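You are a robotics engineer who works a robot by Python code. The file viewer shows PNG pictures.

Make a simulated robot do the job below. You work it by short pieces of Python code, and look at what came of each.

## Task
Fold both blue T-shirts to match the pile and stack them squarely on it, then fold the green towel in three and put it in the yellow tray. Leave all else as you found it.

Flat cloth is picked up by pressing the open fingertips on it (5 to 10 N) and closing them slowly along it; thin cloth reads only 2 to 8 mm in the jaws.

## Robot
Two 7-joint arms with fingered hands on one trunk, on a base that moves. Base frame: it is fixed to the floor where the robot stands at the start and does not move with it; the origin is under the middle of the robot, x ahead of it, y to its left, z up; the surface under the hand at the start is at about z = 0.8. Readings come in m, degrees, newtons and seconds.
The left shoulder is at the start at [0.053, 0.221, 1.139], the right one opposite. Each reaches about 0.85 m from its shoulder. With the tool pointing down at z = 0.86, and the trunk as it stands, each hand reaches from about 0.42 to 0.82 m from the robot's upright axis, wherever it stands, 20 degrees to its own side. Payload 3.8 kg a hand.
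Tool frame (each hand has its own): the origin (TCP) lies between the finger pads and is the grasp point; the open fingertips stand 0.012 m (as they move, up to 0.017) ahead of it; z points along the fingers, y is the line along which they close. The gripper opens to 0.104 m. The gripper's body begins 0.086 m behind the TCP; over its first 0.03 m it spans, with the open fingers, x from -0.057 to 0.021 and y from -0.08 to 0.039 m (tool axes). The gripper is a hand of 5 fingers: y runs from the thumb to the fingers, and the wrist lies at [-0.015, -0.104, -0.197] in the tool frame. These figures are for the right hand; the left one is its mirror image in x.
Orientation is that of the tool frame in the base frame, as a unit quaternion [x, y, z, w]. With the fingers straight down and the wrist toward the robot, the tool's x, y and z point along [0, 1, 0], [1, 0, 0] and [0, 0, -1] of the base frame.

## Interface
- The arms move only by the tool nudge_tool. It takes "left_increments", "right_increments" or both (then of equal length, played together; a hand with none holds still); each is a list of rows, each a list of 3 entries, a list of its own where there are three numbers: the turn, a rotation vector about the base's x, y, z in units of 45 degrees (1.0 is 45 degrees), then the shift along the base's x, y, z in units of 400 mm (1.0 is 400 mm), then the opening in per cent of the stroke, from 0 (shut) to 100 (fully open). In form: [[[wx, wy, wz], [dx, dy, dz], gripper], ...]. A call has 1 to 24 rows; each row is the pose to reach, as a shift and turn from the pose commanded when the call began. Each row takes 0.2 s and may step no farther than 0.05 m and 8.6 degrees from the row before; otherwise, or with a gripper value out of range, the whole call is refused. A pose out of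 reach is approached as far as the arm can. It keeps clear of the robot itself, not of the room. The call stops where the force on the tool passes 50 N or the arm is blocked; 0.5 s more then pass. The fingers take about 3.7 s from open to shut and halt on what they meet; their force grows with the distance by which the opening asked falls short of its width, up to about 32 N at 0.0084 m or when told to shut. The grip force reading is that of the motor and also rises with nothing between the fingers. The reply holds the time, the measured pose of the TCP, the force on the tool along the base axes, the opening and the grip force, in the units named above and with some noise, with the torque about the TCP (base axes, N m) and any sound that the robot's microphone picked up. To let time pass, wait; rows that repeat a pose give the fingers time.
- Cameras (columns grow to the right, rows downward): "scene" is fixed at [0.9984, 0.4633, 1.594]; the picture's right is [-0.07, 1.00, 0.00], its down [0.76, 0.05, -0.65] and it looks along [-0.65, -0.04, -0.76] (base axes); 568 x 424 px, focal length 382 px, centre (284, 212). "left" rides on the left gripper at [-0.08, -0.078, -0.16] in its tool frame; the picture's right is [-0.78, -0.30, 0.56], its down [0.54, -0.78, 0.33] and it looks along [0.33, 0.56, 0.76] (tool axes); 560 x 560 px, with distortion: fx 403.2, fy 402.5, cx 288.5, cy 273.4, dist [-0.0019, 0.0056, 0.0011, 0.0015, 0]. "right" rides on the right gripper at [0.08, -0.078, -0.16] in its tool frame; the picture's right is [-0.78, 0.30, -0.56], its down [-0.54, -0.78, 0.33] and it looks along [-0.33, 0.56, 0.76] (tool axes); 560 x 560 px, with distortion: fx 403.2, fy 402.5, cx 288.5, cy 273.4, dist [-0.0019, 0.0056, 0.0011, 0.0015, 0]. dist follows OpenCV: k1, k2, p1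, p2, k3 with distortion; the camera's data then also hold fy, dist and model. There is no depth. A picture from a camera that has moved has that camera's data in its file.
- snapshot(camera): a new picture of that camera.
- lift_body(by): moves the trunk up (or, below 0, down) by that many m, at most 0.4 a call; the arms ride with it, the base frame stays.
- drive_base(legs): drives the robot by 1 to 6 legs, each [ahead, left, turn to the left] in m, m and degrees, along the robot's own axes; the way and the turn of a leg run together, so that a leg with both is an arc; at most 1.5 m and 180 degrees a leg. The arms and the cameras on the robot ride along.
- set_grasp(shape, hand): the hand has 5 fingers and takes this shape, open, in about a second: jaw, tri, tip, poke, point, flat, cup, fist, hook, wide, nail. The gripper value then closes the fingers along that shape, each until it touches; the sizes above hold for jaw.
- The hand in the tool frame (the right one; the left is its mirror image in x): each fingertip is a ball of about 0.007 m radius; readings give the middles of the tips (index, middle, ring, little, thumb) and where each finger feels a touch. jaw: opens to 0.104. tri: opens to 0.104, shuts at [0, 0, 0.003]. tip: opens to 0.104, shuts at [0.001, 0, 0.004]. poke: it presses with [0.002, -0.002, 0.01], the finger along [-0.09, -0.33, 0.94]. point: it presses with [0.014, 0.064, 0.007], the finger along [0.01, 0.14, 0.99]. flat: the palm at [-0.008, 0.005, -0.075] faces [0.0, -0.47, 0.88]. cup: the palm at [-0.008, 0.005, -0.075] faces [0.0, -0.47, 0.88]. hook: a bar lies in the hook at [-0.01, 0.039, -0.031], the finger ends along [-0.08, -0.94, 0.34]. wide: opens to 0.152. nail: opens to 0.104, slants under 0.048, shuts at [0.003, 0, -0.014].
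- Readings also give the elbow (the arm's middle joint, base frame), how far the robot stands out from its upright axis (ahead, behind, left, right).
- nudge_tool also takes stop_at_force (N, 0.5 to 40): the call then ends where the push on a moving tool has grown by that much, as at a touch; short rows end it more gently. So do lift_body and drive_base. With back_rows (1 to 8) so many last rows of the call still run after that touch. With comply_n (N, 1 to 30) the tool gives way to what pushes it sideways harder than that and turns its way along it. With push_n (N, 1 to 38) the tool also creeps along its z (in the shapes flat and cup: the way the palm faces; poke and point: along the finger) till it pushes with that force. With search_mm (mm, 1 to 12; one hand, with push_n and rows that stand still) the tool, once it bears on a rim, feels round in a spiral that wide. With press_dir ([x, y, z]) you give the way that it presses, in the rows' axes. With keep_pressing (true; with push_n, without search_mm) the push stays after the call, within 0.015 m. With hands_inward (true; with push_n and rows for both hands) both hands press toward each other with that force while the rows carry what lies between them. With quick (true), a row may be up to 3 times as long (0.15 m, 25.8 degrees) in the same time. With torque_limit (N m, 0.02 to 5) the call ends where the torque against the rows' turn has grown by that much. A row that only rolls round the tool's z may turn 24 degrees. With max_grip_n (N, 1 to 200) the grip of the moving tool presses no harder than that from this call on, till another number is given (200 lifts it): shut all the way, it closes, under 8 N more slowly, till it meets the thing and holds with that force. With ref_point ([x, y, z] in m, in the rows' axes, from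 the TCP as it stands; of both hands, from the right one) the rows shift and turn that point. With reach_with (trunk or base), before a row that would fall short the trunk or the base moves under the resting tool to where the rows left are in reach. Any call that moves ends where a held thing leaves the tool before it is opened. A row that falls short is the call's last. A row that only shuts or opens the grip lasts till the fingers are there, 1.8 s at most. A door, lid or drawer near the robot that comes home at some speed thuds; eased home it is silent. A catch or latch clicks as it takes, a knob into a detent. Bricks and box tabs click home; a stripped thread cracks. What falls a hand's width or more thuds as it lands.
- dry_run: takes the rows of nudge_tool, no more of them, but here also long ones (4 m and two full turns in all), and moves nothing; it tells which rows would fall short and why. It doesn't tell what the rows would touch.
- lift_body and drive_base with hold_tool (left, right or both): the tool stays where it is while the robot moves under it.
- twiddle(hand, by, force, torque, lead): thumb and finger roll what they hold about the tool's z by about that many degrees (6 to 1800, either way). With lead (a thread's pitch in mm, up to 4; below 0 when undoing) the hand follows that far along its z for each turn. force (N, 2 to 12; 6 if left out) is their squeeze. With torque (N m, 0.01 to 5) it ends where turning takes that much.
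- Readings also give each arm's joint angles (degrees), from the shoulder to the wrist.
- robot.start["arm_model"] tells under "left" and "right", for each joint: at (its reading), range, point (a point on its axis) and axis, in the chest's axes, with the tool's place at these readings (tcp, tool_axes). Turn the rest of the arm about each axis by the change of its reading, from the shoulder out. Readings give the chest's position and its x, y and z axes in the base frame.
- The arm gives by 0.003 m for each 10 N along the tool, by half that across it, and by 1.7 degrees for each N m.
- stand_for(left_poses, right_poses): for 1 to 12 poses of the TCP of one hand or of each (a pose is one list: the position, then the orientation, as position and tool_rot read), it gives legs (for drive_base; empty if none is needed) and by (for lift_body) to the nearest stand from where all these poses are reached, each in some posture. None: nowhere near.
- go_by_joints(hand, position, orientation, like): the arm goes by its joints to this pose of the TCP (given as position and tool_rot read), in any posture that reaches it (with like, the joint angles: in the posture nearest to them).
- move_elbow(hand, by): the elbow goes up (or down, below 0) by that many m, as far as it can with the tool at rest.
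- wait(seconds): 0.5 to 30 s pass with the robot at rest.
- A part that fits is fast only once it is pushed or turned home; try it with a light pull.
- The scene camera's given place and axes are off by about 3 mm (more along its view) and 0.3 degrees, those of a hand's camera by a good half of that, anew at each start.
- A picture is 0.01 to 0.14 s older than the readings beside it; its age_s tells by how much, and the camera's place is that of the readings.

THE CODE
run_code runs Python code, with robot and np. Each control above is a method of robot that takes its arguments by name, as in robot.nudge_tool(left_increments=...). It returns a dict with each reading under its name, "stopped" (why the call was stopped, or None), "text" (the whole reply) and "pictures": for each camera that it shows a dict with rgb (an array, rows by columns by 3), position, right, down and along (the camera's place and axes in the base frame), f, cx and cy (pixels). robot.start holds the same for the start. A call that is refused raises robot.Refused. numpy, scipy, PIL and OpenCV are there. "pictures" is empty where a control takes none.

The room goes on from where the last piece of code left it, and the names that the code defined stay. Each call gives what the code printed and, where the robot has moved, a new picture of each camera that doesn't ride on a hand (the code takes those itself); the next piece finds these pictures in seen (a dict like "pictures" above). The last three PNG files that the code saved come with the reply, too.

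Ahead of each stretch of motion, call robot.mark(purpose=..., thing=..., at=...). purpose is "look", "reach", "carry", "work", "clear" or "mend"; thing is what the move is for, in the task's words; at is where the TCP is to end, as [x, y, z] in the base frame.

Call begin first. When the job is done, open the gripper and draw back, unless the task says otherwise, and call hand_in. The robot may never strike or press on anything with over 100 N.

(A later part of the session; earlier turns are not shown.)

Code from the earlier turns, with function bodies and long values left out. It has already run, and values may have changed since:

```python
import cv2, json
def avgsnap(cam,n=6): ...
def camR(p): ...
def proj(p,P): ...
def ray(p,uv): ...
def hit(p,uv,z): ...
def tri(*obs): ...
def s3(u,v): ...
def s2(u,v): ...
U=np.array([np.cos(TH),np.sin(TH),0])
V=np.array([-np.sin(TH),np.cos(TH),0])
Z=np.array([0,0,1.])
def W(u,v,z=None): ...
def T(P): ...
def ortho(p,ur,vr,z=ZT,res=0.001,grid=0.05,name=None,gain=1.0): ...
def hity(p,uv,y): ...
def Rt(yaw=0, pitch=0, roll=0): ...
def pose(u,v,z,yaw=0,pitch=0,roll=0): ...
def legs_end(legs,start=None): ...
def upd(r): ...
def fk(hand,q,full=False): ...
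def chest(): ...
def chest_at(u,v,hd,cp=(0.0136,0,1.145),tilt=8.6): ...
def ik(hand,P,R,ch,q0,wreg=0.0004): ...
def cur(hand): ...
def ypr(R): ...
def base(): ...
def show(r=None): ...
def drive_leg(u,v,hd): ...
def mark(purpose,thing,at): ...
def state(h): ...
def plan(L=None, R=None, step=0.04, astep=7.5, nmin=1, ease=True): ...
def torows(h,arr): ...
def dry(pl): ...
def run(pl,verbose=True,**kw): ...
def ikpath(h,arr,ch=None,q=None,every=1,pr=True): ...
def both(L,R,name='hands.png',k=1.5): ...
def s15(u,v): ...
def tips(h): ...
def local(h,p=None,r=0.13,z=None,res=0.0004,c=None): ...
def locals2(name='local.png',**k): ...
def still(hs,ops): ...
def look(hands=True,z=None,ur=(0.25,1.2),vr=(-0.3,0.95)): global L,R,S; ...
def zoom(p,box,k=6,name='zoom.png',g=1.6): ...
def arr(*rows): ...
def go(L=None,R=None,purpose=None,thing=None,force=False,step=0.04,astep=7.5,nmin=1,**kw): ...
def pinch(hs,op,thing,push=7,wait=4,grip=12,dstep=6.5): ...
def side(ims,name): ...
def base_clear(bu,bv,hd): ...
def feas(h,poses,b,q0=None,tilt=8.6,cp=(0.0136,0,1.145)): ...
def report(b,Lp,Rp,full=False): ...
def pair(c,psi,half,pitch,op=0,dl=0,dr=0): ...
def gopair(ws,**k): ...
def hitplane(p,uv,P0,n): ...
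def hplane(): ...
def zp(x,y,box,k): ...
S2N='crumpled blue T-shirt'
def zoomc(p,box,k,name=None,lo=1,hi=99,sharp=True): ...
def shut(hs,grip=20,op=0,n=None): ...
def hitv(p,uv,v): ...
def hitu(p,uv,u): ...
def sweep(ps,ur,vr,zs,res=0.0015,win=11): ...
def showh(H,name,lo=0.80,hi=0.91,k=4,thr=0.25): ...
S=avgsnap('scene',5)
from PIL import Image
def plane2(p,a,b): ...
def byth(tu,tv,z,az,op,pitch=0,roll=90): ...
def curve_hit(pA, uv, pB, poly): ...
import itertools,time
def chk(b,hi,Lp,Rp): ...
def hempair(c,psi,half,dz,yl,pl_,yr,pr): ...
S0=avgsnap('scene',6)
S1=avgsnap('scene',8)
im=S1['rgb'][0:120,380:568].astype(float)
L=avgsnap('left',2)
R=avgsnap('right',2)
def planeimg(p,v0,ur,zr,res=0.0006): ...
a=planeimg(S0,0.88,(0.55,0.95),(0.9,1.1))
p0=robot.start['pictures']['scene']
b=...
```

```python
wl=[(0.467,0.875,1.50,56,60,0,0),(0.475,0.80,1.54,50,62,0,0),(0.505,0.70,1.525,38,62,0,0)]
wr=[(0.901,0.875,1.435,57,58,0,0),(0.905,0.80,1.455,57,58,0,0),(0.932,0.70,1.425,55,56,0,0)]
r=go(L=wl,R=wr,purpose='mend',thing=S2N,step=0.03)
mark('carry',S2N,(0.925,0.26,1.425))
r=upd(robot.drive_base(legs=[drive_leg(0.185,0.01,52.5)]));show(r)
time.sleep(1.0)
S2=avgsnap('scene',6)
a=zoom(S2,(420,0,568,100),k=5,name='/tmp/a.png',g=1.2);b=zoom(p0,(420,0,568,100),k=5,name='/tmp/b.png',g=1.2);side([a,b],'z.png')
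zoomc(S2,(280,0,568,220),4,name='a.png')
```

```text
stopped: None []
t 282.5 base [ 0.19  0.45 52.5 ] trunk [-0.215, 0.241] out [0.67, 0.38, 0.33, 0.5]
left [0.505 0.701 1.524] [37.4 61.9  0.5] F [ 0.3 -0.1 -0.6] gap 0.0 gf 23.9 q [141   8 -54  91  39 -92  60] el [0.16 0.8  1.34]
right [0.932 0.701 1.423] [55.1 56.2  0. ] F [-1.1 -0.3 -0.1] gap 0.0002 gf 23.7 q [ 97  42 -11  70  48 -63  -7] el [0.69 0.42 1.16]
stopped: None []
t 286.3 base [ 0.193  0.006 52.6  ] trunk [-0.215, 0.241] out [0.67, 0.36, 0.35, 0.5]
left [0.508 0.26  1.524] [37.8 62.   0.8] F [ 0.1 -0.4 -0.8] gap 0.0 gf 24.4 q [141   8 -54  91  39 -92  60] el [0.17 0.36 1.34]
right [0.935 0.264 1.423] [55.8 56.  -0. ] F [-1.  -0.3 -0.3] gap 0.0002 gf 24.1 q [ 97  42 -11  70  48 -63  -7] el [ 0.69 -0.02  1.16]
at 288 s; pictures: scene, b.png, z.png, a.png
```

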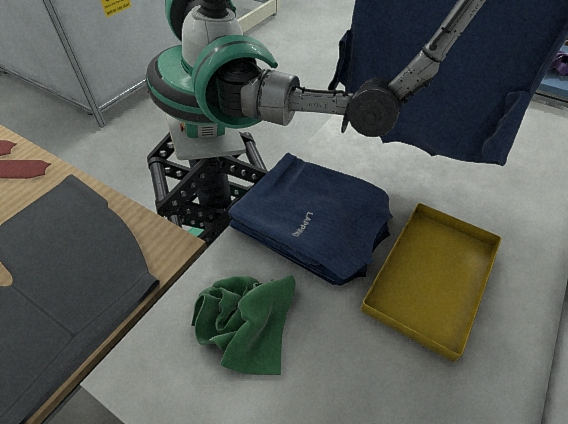

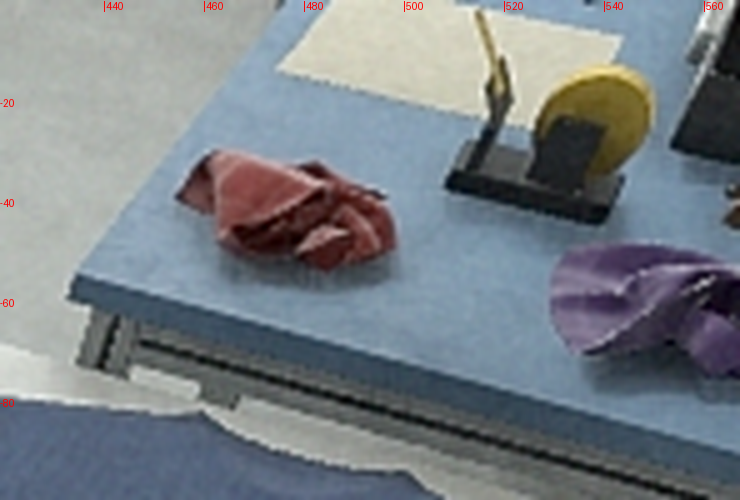

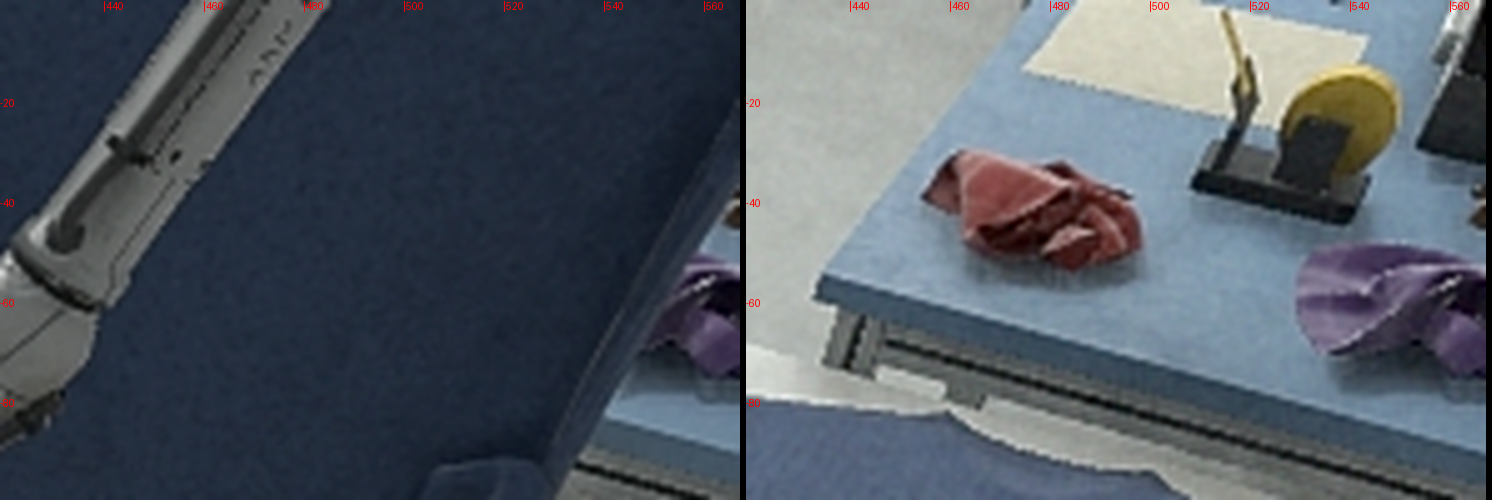

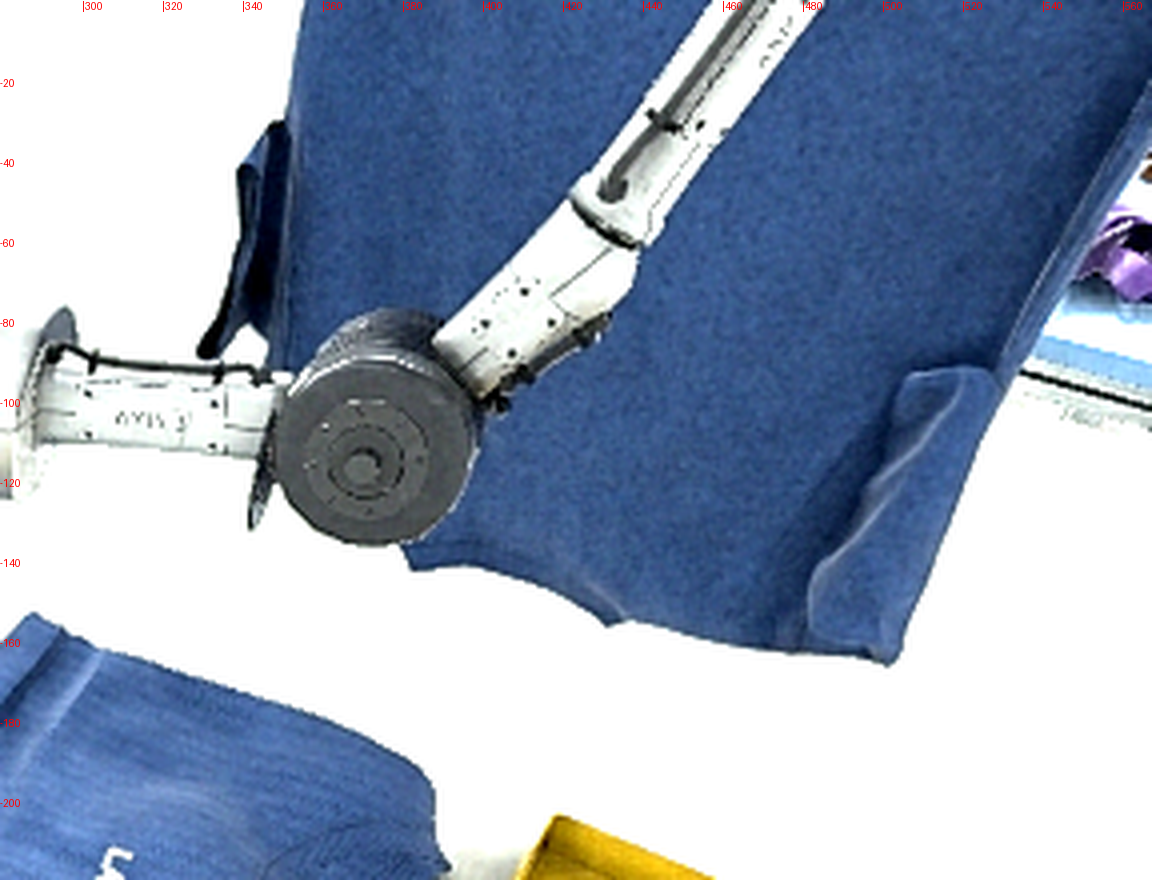

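```python
for uv in [(383,141.5),(431.5,155.5),(502,165),(530,93),(350,90),(355,0),(331,88)]: print(uv,np.round(hitv(S2,uv,0.262),3))
for uv in [(287,153),(360,179),(386,191),(390,215)]: print('pile',T(hit(S2,uv,0.865)).round(3))
for uv in [(418,204),(501,237)]: print('tray',T(hit(S2,uv,0.845)).round(3))
wl=[(0.512,0.17,1.505,25,62,0,0),(0.514,0.125,1.475,18,60,0,0),(0.514,0.135,1.44,18,58,0,0),(0.514,0.29,1.315,28,50,0,0),(0.514,0.46,1.18,42,38,0,0)]
wr=[(0.938,0.17,1.405,55,53,0,0),(0.94,0.125,1.375,55,50,0,0),(0.94,0.135,1.34,55,48,0,0),(0.94,0.28,1.215,58,38,0,0),(0.94,0.435,1.083,60,27,0,0)]
pl=plan(L=wl,R=wr,step=0.03);print(dry(pl),len(pl['left']))
ikpath('right',pl['right'],every=4);ikpath('left',pl['left'],every=4);
```

```text
(383, 141.5) [0.649 0.262 0.866]
(431.5, 155.5) [0.793 0.262 0.879]
(502, 165) [0.963 0.262 0.928]
(530, 93) [0.938 0.262 1.128]
(350, 90) [0.521 0.262 0.995]
(355, 0) [0.5   0.262 1.229]
(331, 88) [0.462 0.262 0.981]
pile [0.437 0.064 0.865]
pile [0.66  0.082 0.865]
pile [0.737 0.078 0.865]
pile [0.778 0.007 0.865]
tray [0.822 0.1   0.845]
tray [1.03  0.106 0.845]
[('left hand would fall short', "row 10, 11, 12, 13, 14, 15, 16, 17, 18, 19, 20, 21, 22 (row 10: the arm would meet the robot's body; short by 0.012 m and 1.0 degrees; another posture of the arm reaches the last pose; with reach_with the robot looks for a place from which the rows are in reach)")] 22
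right [ 0.94  0.25  1.42 55.62 55.75  0.  ] err 0.000 0.0 [ 97  43 -10  71  49 -65  -7] [ 0.69 -0.03  1.16]
right [ 0.94  0.14  1.39 55.   51.45  0.  ] err 0.000 0.0 [ 88  55   1  79  59 -75 -10] [ 0.7  -0.09  1.13]
right [ 0.94  0.17  1.3  55.53 44.84  0.  ] err 0.000 0.0 [ 69  54   8  88  58 -74  -8] [ 0.69 -0.1   1.08]
right [ 0.94  0.26  1.23 57.6  39.41  0.  ] err 0.000 0.0 [ 69  46  -1  84  52 -70  -7] [ 0.69 -0.06  1.06]
right [ 0.94  0.34  1.16 58.93 33.61  0.  ] err 0.000 0.0 [ 71  38  -9  75  46 -65  -7] [ 0.68 -0.01  1.05]
right [ 0.94  0.42  1.09 59.91 27.74  0.  ] err 0.000 0.0 [ 78  27 -16  56  41 -58 -10] [0.66 0.04 1.07]
left [ 0.51  0.25  1.52 35.96 62.    0.62] err 0.000 0.0 [141   7 -54  92  40 -92  60] [0.17 0.36 1.34]
left [ 0.51  0.14  1.49 20.23 61.19  0.  ] err 0.000 0.0 [139   2 -49  99  43 -89  66] [0.19 0.35 1.34]
left [ 0.51  0.17  1.4  19.52 55.39  0.  ] err 0.000 0.0 [128   8 -53 115  43 -91  71] [0.19 0.39 1.29]
left [ 0.51  0.27  1.33 26.29 51.23  0.  ] err 0.000 0.0 [118  20 -57 123  41 -89  70] [0.15 0.44 1.24]
left [ 0.51  0.36  1.26 33.19 45.64  0.  ] err 0.000 0.0 [109  30 -63 125  37 -85  69] [0.11 0.47 1.2 ]
left [ 0.51  0.45  1.19 40.97 38.91  0.  ] err 0.000 0.0 [102  37 -68 121  34 -81  68] [0.08 0.48 1.16]
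at 290 s; pictures: scene
```

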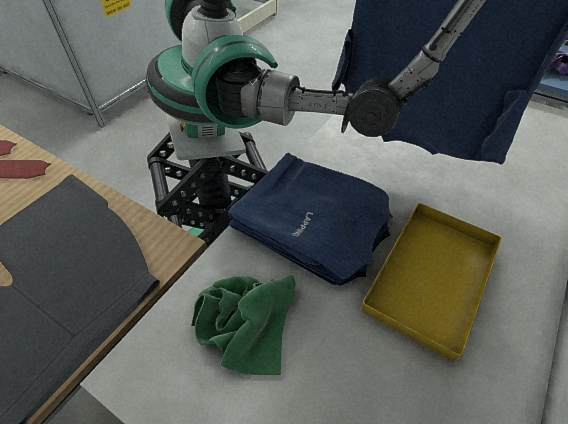

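```python
def mk(y0,y1,y2,du=0.015):
    wl=[(0.512+du,0.17,1.505,(38+y0)/2-5,58,0,0),(0.514+du,0.122,1.478,y0,52,0,0),(0.514+du,0.135,1.44,y0,50,0,0),(0.514+du,0.29,1.31,y1,42,0,0),(0.514+du,0.46,1.175,y2,32,0,0)]
    wr=[(0.938+du,0.17,1.402,55,53,0,0),(0.94+du,0.122,1.373,55,50,0,0),(0.94+du,0.135,1.335,55,48,0,0),(0.94+du,0.28,1.205,58,38,0,0),(0.94+du,0.435,1.073,58,29,0,0)]
    return wl,wr
for ys in [(10,15,30),(0,5,20),(-10,-5,10)]:
    wl,wr=mk(*ys);pl=plan(L=wl,R=wr,step=0.03);print(ys,dry(pl),len(pl['left']))
```

```text
(10, 15, 30) [('every row is in reach', '')] 22
(0, 5, 20) [('every row is in reach', '')] 22
(-10, -5, 10) [('every row is in reach', '')] 24
at 293 s; pictures: scene
```

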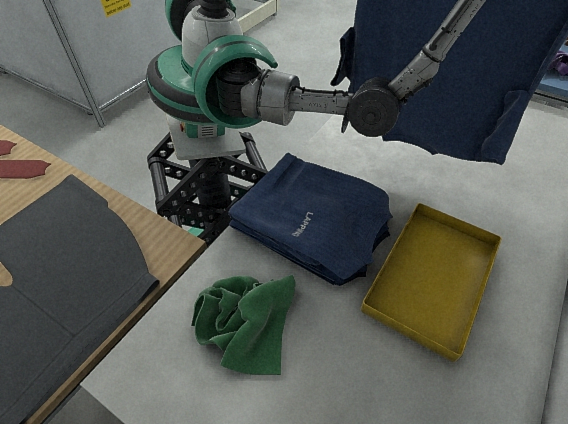

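```python
wl,wr=mk(6,12,28)
r=go(L=wl[:2],R=wr[:2],purpose='carry',thing=S2N,step=0.022)
time.sleep(1.2)
S3=avgsnap('scene',3);zoomc(S3,(280,40,568,260),4,name='a.png')
wl[2]=(0.529,0.145,1.44,7,50,0,0);wr[2]=(0.955,0.145,1.335,55,48,0,0)
r=go(L=wl[2:],R=wr[2:],purpose='carry',thing=S2N,step=0.022)
S4=avgsnap('scene',5);zoomc(S4,(280,0,568,260),4,name='b.png')
```

```text
stopped: None []
t 296.8 base [ 0.193  0.006 52.6  ] trunk [-0.215, 0.241] out [0.57, 0.36, 0.35, 0.6]
left [0.528 0.123 1.478] [ 6.4 52.2 -0.7] F [ 0.3 -0.3 -0.8] gap 0.0 gf 23.9 q [138   5 -49  95  60 -75  59] el [0.18 0.36 1.34]
right [0.955 0.123 1.373] [55.2 50.  -0.2] F [-1.  -0.1 -0.2] gap 0.0002 gf 24.0 q [ 85  57   2  77  62 -75 -13] el [ 0.7  -0.1   1.13]
stopped: None []
t 303.5 base [ 0.193  0.006 52.6  ] trunk [-0.215, 0.241] out [0.83, 0.36, 0.46, 0.42]
left [0.53  0.46  1.174] [27.8 31.6  0.4] F [ 0.1 -0.6 -0.6] gap 0.0 gf 23.9 q [101  40 -66 114  50 -67  52] el [0.07 0.48 1.16]
right [0.955 0.435 1.072] [57.9 29.2 -0.1] F [-0.5 -0.2  0.2] gap 0.0 gf 23.7 q [ 78  27 -19  52  41 -52 -10] el [0.66 0.05 1.07]
at 304 s; pictures: scene, a.png, b.png
```

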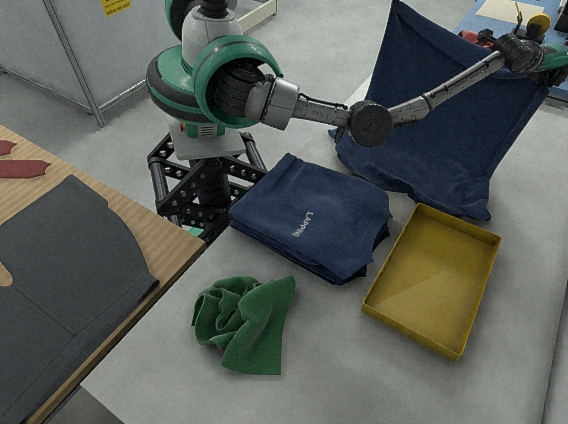

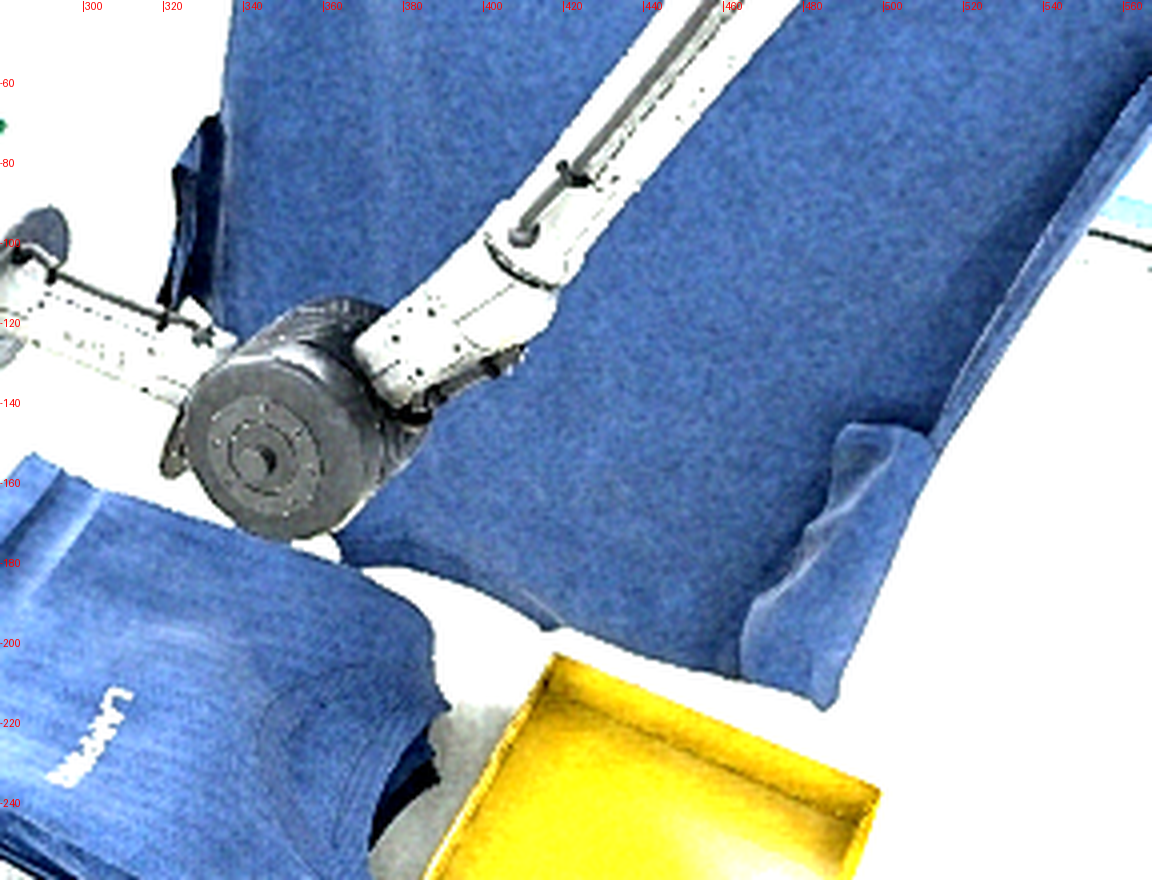

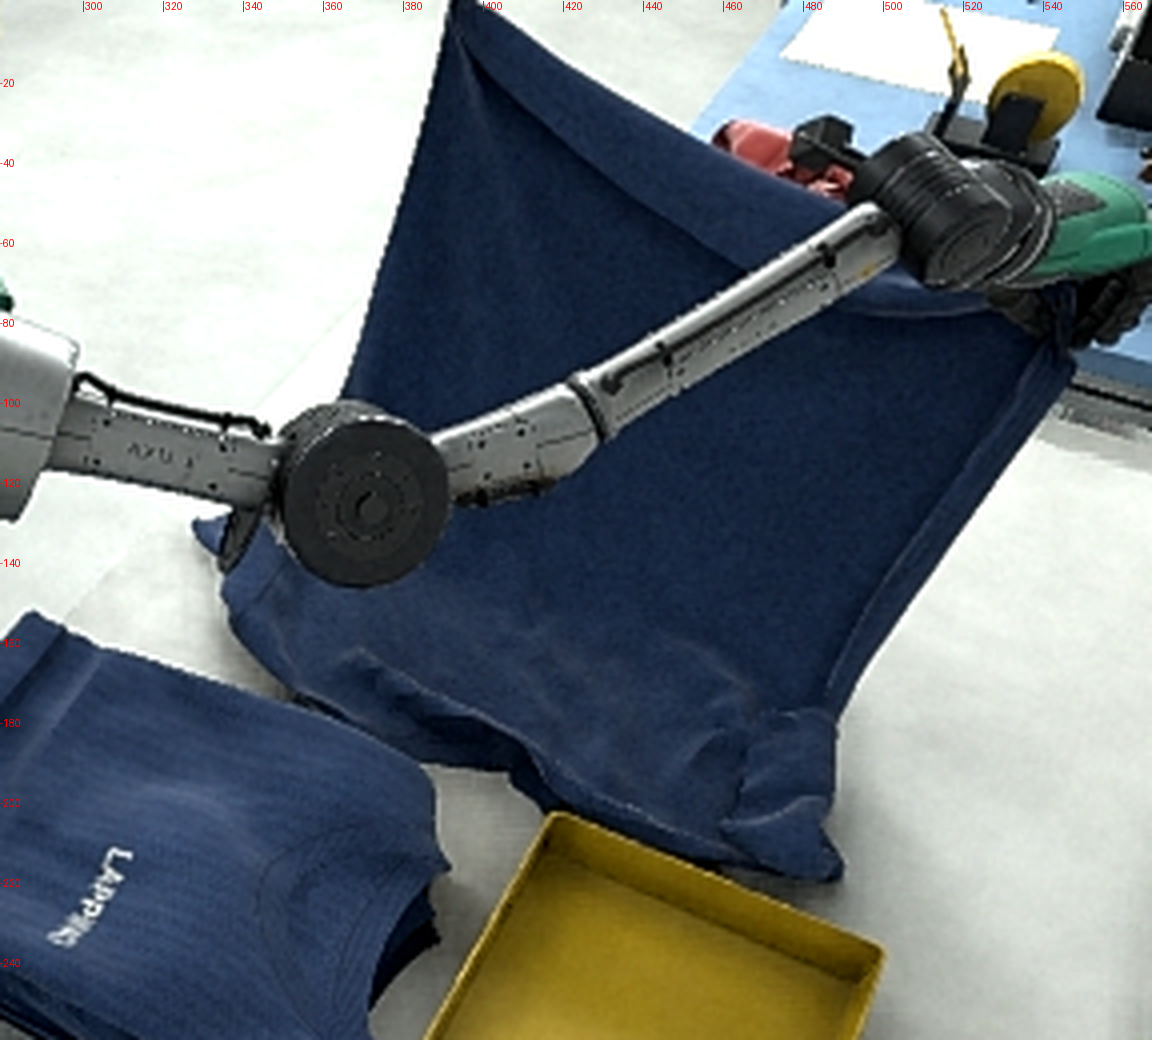

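```python
I=ortho(S4,(0.35,1.15),(0.0,0.6),z=0.805,res=0.0007,name='a.png',gain=1.9)
zoomc(S4,(320,120,500,230),8,name='b.png',lo=0.5,hi=99.5)
```

```text
at 304 s; pictures: a.png, b.png
```

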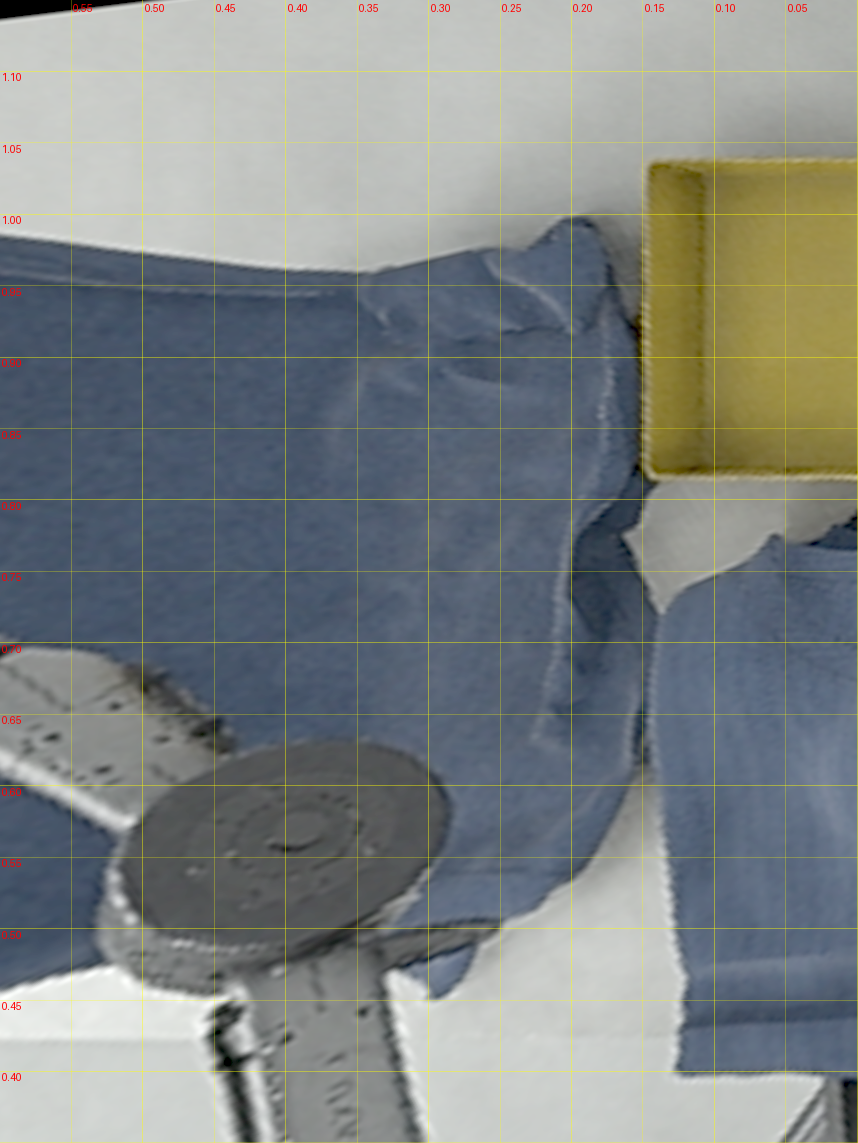

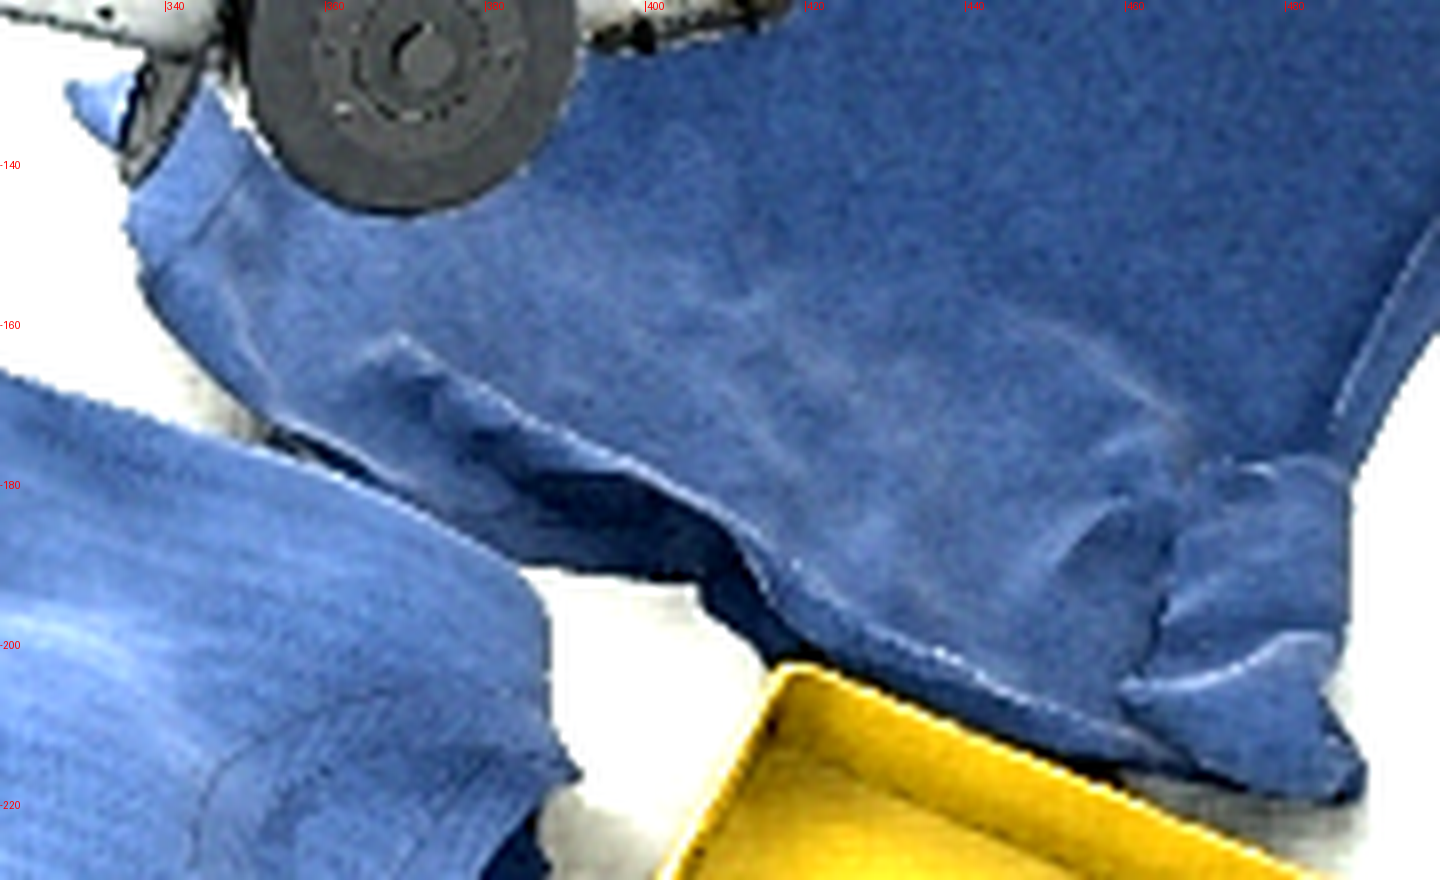

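```python
L=avgsnap('left',3);R=avgsnap('right',3);both(L,R)
for nm,p in (('L',L),('R',R)):
    print(nm,T(p['position']).round(3),[ (v,proj(p,W(*hitv(p0,(434.5,54),v))).round(0)) for v in (0.86,0.9,1.0)])
for k in ['L0','R0','L1','R1','RH1','RH2','RA','LH2','LB','RB','LC','RD','RE','LE','RF','RG','RH','LH']:
    p=globals()[k];q=proj(p,W(0.6,0.88,0.86));q2=proj(p,W(0.8,0.88,0.86));print(k,T(p['position']).round(2),q.round(0),q2.round(0))
```

```text
L [0.434 0.319 1.27 ] [(0.86, array([266., 462.])), (0.9, array([256., 471.])), (1.0, array([236., 489.]))]
R [0.809 0.354 1.176] [(0.86, array([-727.,  -90.])), (0.9, array([-680.,  -82.])), (1.0, array([-600.,  -68.]))]
L0 [ 0.48 -0.1   1.18] [-1.00000000e+04 -6.16612995e+11] [-48141. 255693.]
R0 [ 0.32 -0.32  1.14] [-10000.     -8.] [-10000.    120.]
L1 [0.27 0.78 1.18] [277. 196.] [233. 105.]
R1 [0.38 0.53 1.14] [-499. -293.] [-124. -287.]
RH1 [ 0.62 -0.35  1.17] [-10000.    474.] [-10000.   1048.]
RH2 [ 0.66 -0.28  1.13] [-10000.   1008.] [-10000.   4846.]
RA [ 0.67 -0.25  1.55] [-10000.    244.] [-10000.    284.]
LH2 [0.45 0.87 1.34] [ 652. 1021.] [350. 811.]
LB [0.57 0.58 1.23] [612. 902.] [308. 772.]
RB [0.51 0.36 1.21] [-1063.  -792.] [-292. -567.]
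LC [0.62 0.35 1.08] [ 93. 992.] [-38. 708.]
RD [0.42 0.01 1.32] [  9. 132.] [108. 171.]
RE [0.41 0.2  1.18] [  33. 1165.] [100. 761.]
LE [0.51 0.33 1.65] [ 363. 1014.] [364. 741.]
RF [0.57 0.22 1.22] [166. 817.] [204. 590.]
RG [0.63 0.28 1.22] [236. 573.] [280. 430.]
RH [0.49 0.33 1.63] [-85298.  22901.] [-1627.   631.]
LH [0.49 0.63 1.63] [ 666. 1151.] [526. 742.]
at 304 s; pictures: hands.png
```

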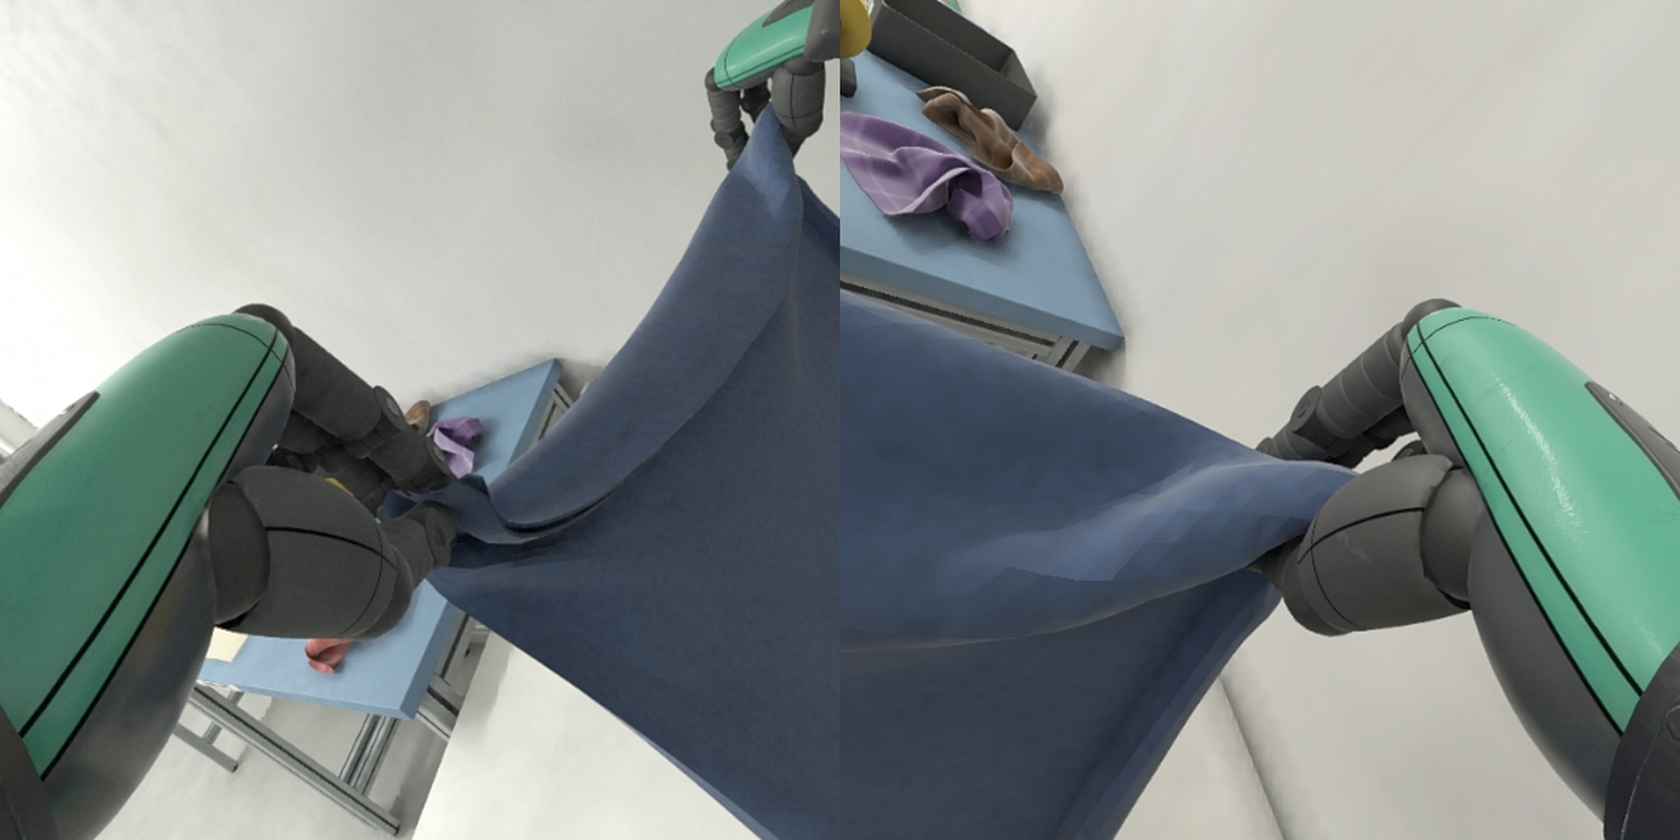

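```python
zoom(L,(230,430,330,510),k=8,name='a.png',g=1.0)
X,e=tri((p0,(434.3,54.3)),(L,(266,473.5)));print(T(X).round(3),e)
X,e=tri((L,(370.5,239.5)),(R,((1125-840)/1.5,337/1.5)));print(T(X).round(3),e)
print(T(hit(L,(296,500),0.80)).round(3),T(hit(L,(280,545),0.80)).round(3))
```

```text
[0.598 0.876 0.852] [0.005797028237858824, 0.005797028237858835]
[1.218 0.893 0.831] [0.004319077251050274, 0.004319077251050279]
[0.583 0.84  0.8  ] [0.52  0.838 0.8  ]
at 304 s; pictures: a.png
```

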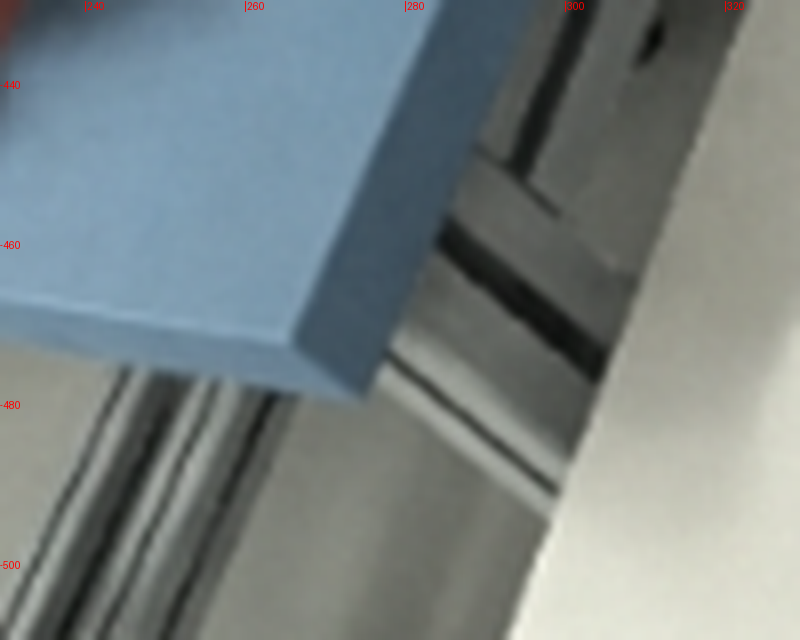

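```python
mark('carry',S2N,(0.955,0.53,1.072))
r=upd(robot.drive_base(legs=[drive_leg(0.195,0.10,52.6)]));show(r)
S5=avgsnap('scene',5)
I=ortho(S5,(0.35,1.15),(0.0,0.6),z=0.805,res=0.0007,name='a.png',gain=1.9)
zoomc(S5,(320,100,520,230),7,name='b.png',lo=0.5,hi=99.5)
```

```text
stopped: None []
t 306.3 base [ 0.197  0.105 52.7  ] trunk [-0.215, 0.241] out [0.83, 0.39, 0.46, 0.42]
left [0.53  0.555 1.175] [27.8 31.7  0.4] F [ 0.1 -0.3 -0.8] gap 0.0 gf 24.2 q [101  40 -66 114  50 -67  52] el [0.07 0.57 1.16]
right [0.956 0.531 1.073] [57.8 28.9 -0.1] F [-0.7 -0.2 -0.1] gap 0.0 gf 24.1 q [ 78  27 -19  52  41 -52 -10] el [0.66 0.14 1.07]
at 307 s; pictures: scene, a.png, b.png
```

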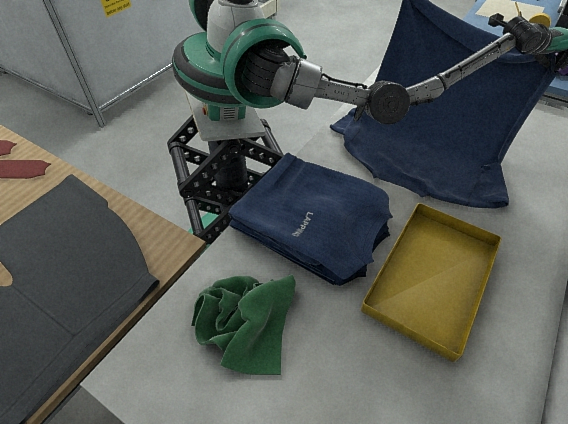

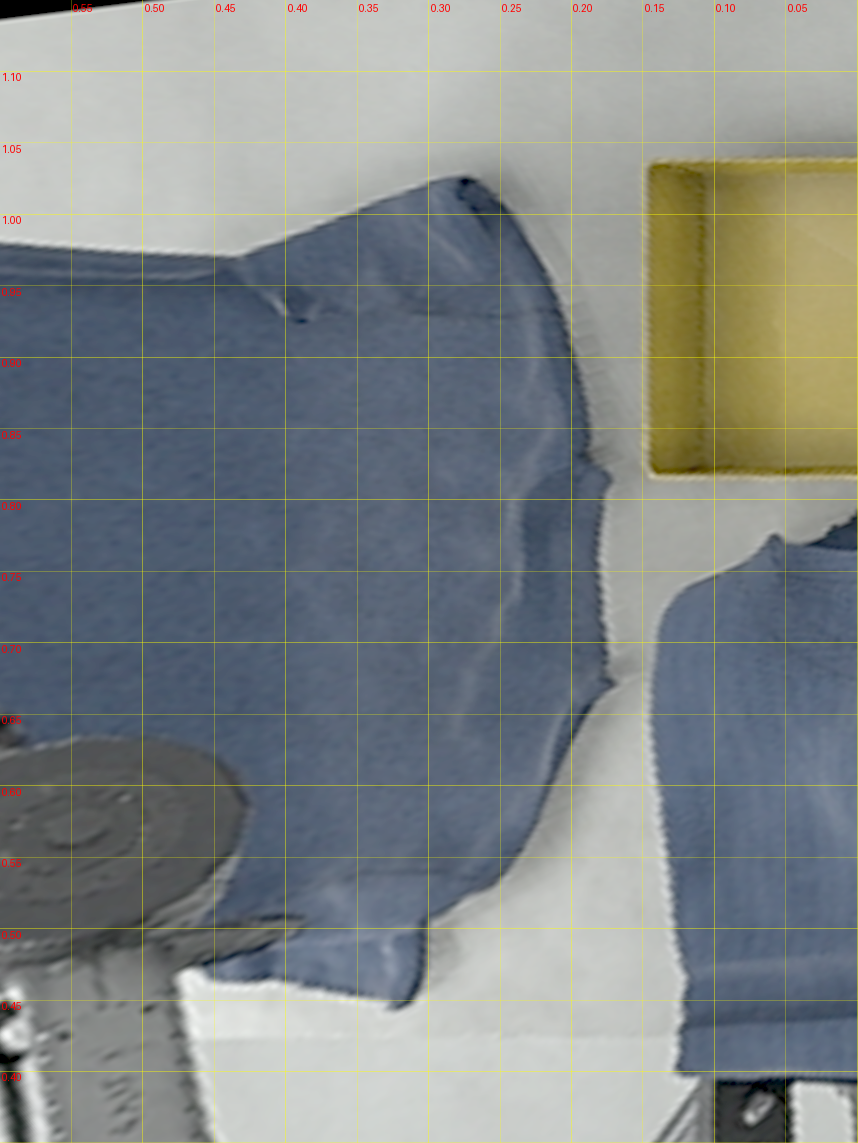

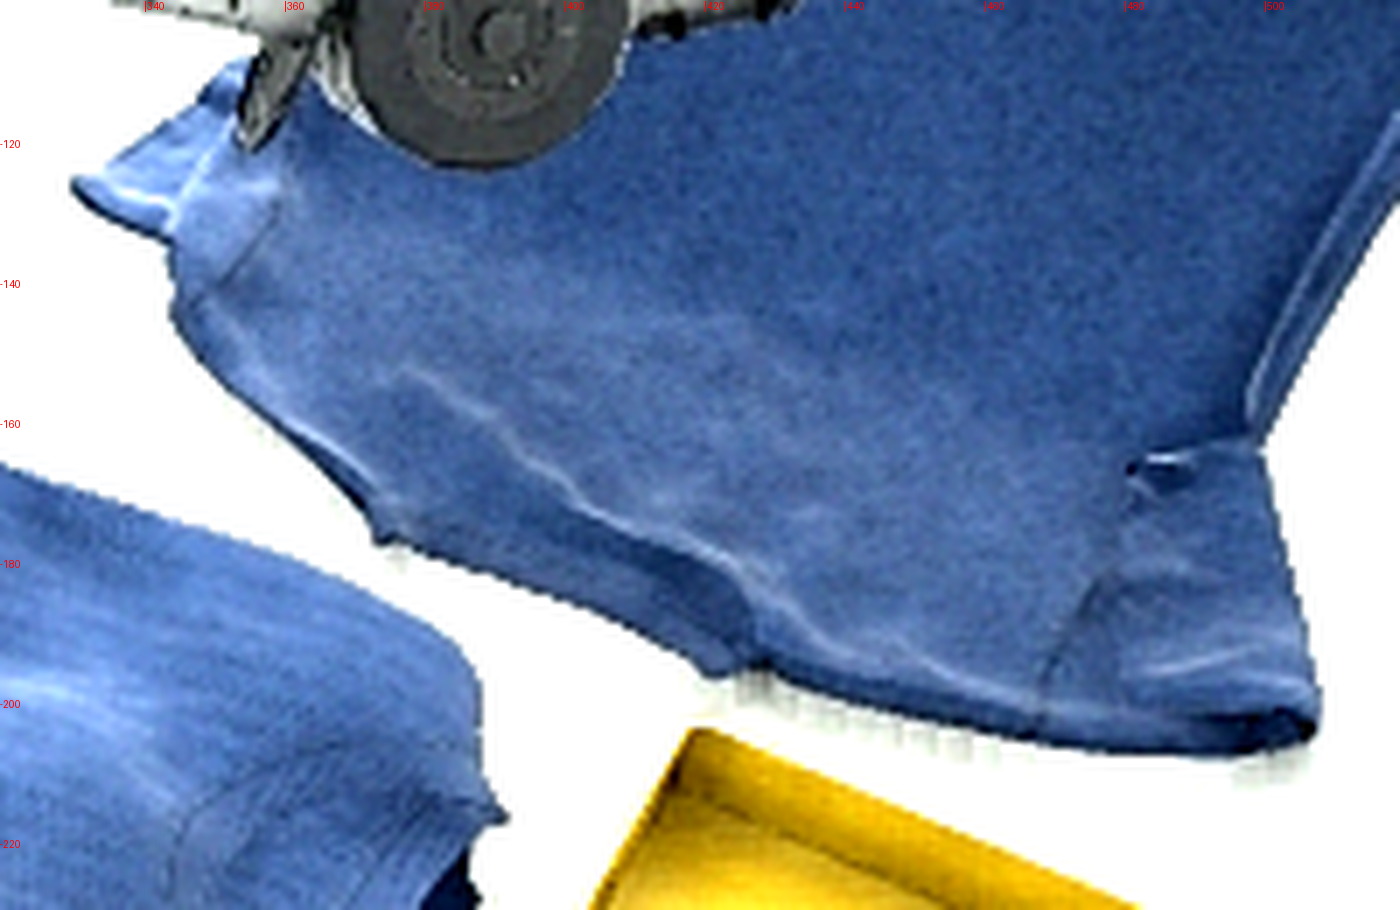

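```python
mark('carry',S2N,T(cur('right')[0]))
r=upd(robot.drive_base(legs=[drive_leg(0.198,0.325,52.6)],hold_tool='both'));show(r)
wl=[(0.528,0.68,1.0,45,22,0,0),(0.525,0.77,0.89,58,14,0,0),(0.523,0.812,0.835,62,10,0,0)]
wr=[(0.953,0.635,0.935,56,25,0,0),(0.952,0.69,0.862,54,24,0,0),(0.952,0.712,0.835,54,24,0,0)]
pl=plan(L=wl,R=wr,step=0.025);print(dry(pl),len(pl['left']))
print(np.linalg.norm(pl['left'][:,:3]-pl['right'][:,:3],axis=1).round(3))
ikpath('right',pl['right'],every=4);ikpath('left',pl['left'],every=4);
```

```text
stopped: None [('cut short', 'leg 1')]
t 311.3 base [ 0.197  0.285 52.8  ] trunk [-0.216, 0.24] out [0.69, 0.36, 0.37, 0.53]
left [0.531 0.557 1.174] [27.5 31.7  0.6] F [ 0.5 -0.3 -0.7] gap 0.0 gf 23.7 q [108  21 -68 126  44 -91  74] el [0.16 0.73 1.2 ]
right [0.957 0.532 1.073] [57.8 29.  -0.2] F [-0.6 -0.1 -0.1] gap 0.0 gf 23.9 q [ 50  50   0  85  56 -62  -8] el [0.67 0.18 1.01]
[('every row is in reach', '')] 18
[0.438 0.437 0.436 0.435 0.434 0.434 0.433 0.433 0.432 0.432 0.432 0.433
 0.434 0.434 0.436 0.437 0.439 0.441]
right [ 0.96  0.54  1.06 57.73 28.68 -0.18] err 0.000 0.0 [ 50  49  -1  85  55 -61  -8] [0.67 0.18 1.01]
right [ 0.95  0.59  1.   57.   26.47 -0.05] err 0.000 0.0 [ 50  42  -7  78  48 -55  -7] [0.66 0.21 0.99]
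right [ 0.95  0.63  0.94 56.01 25.01 -0.  ] err 0.000 0.0 [ 53  35 -12  69  43 -48  -8] [0.65 0.25 0.98]
right [ 0.95  0.67  0.88 54.34 24.13  0.  ] err 0.000 0.0 [ 56  28 -15  57  37 -40  -8] [0.64 0.28 0.98]
right [ 0.95  0.71  0.84 54.   24.    0.  ] err 0.000 0.0 [ 63  21 -18  39  38 -31 -13] [0.63 0.33 1.  ]
left [ 0.53  0.56  1.16 28.46 31.21  0.54] err 0.000 0.0 [107  22 -69 126  43 -91  75] [0.16 0.73 1.19]
left [ 0.53  0.62  1.08 36.43 26.9   0.16] err 0.000 0.0 [100  27 -78 126  36 -89  79] [0.14 0.74 1.15]
left [ 0.53  0.68  1.   44.91 22.05  0.  ] err 0.000 0.0 [ 94  30 -84 121  30 -86  82] [0.12 0.75 1.12]
left [ 0.53  0.74  0.92 54.47 16.5   0.  ] err 0.000 0.0 [ 88  30 -88 110  27 -83  85] [0.12 0.74 1.09]
left [ 0.52  0.8   0.84 61.39 10.73  0.  ] err 0.000 0.0 [ 83  29 -90  94  28 -75  85] [0.12 0.74 1.06]
at 311 s; pictures: scene
```

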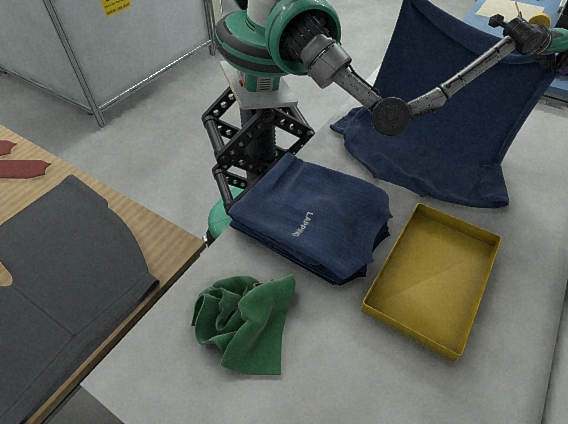

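```python
mark('carry',S2N,wr[-1][:3])
r=run(pl)
look(ur=(0.3,1.2),vr=(0.0,0.95))
zoomc(S,(320,30,568,230),5,name='b.png',lo=0.5,hi=99.5)
```

```text
stopped: None []
t 315.5 base [ 0.197  0.285 52.8  ] trunk [-0.216, 0.24] out [0.83, 0.36, 0.4, 0.4]
left [0.523 0.812 0.835] [62.   9.8  0.1] F [ 0.5 -0.7 -0.1] gap 0.0 gf 24.2 q [ 82  28 -90  92  28 -73  84] el [0.12 0.74 1.06]
right [0.951 0.712 0.835] [54.  24.1 -0.2] F [-0.8 -0.2  0.1] gap 0.0 gf 24.0 q [ 63  20 -18  38  38 -30 -14] el [0.63 0.33 1.  ]
at 316 s; pictures: scene, map.png, hands.png, b.png
```

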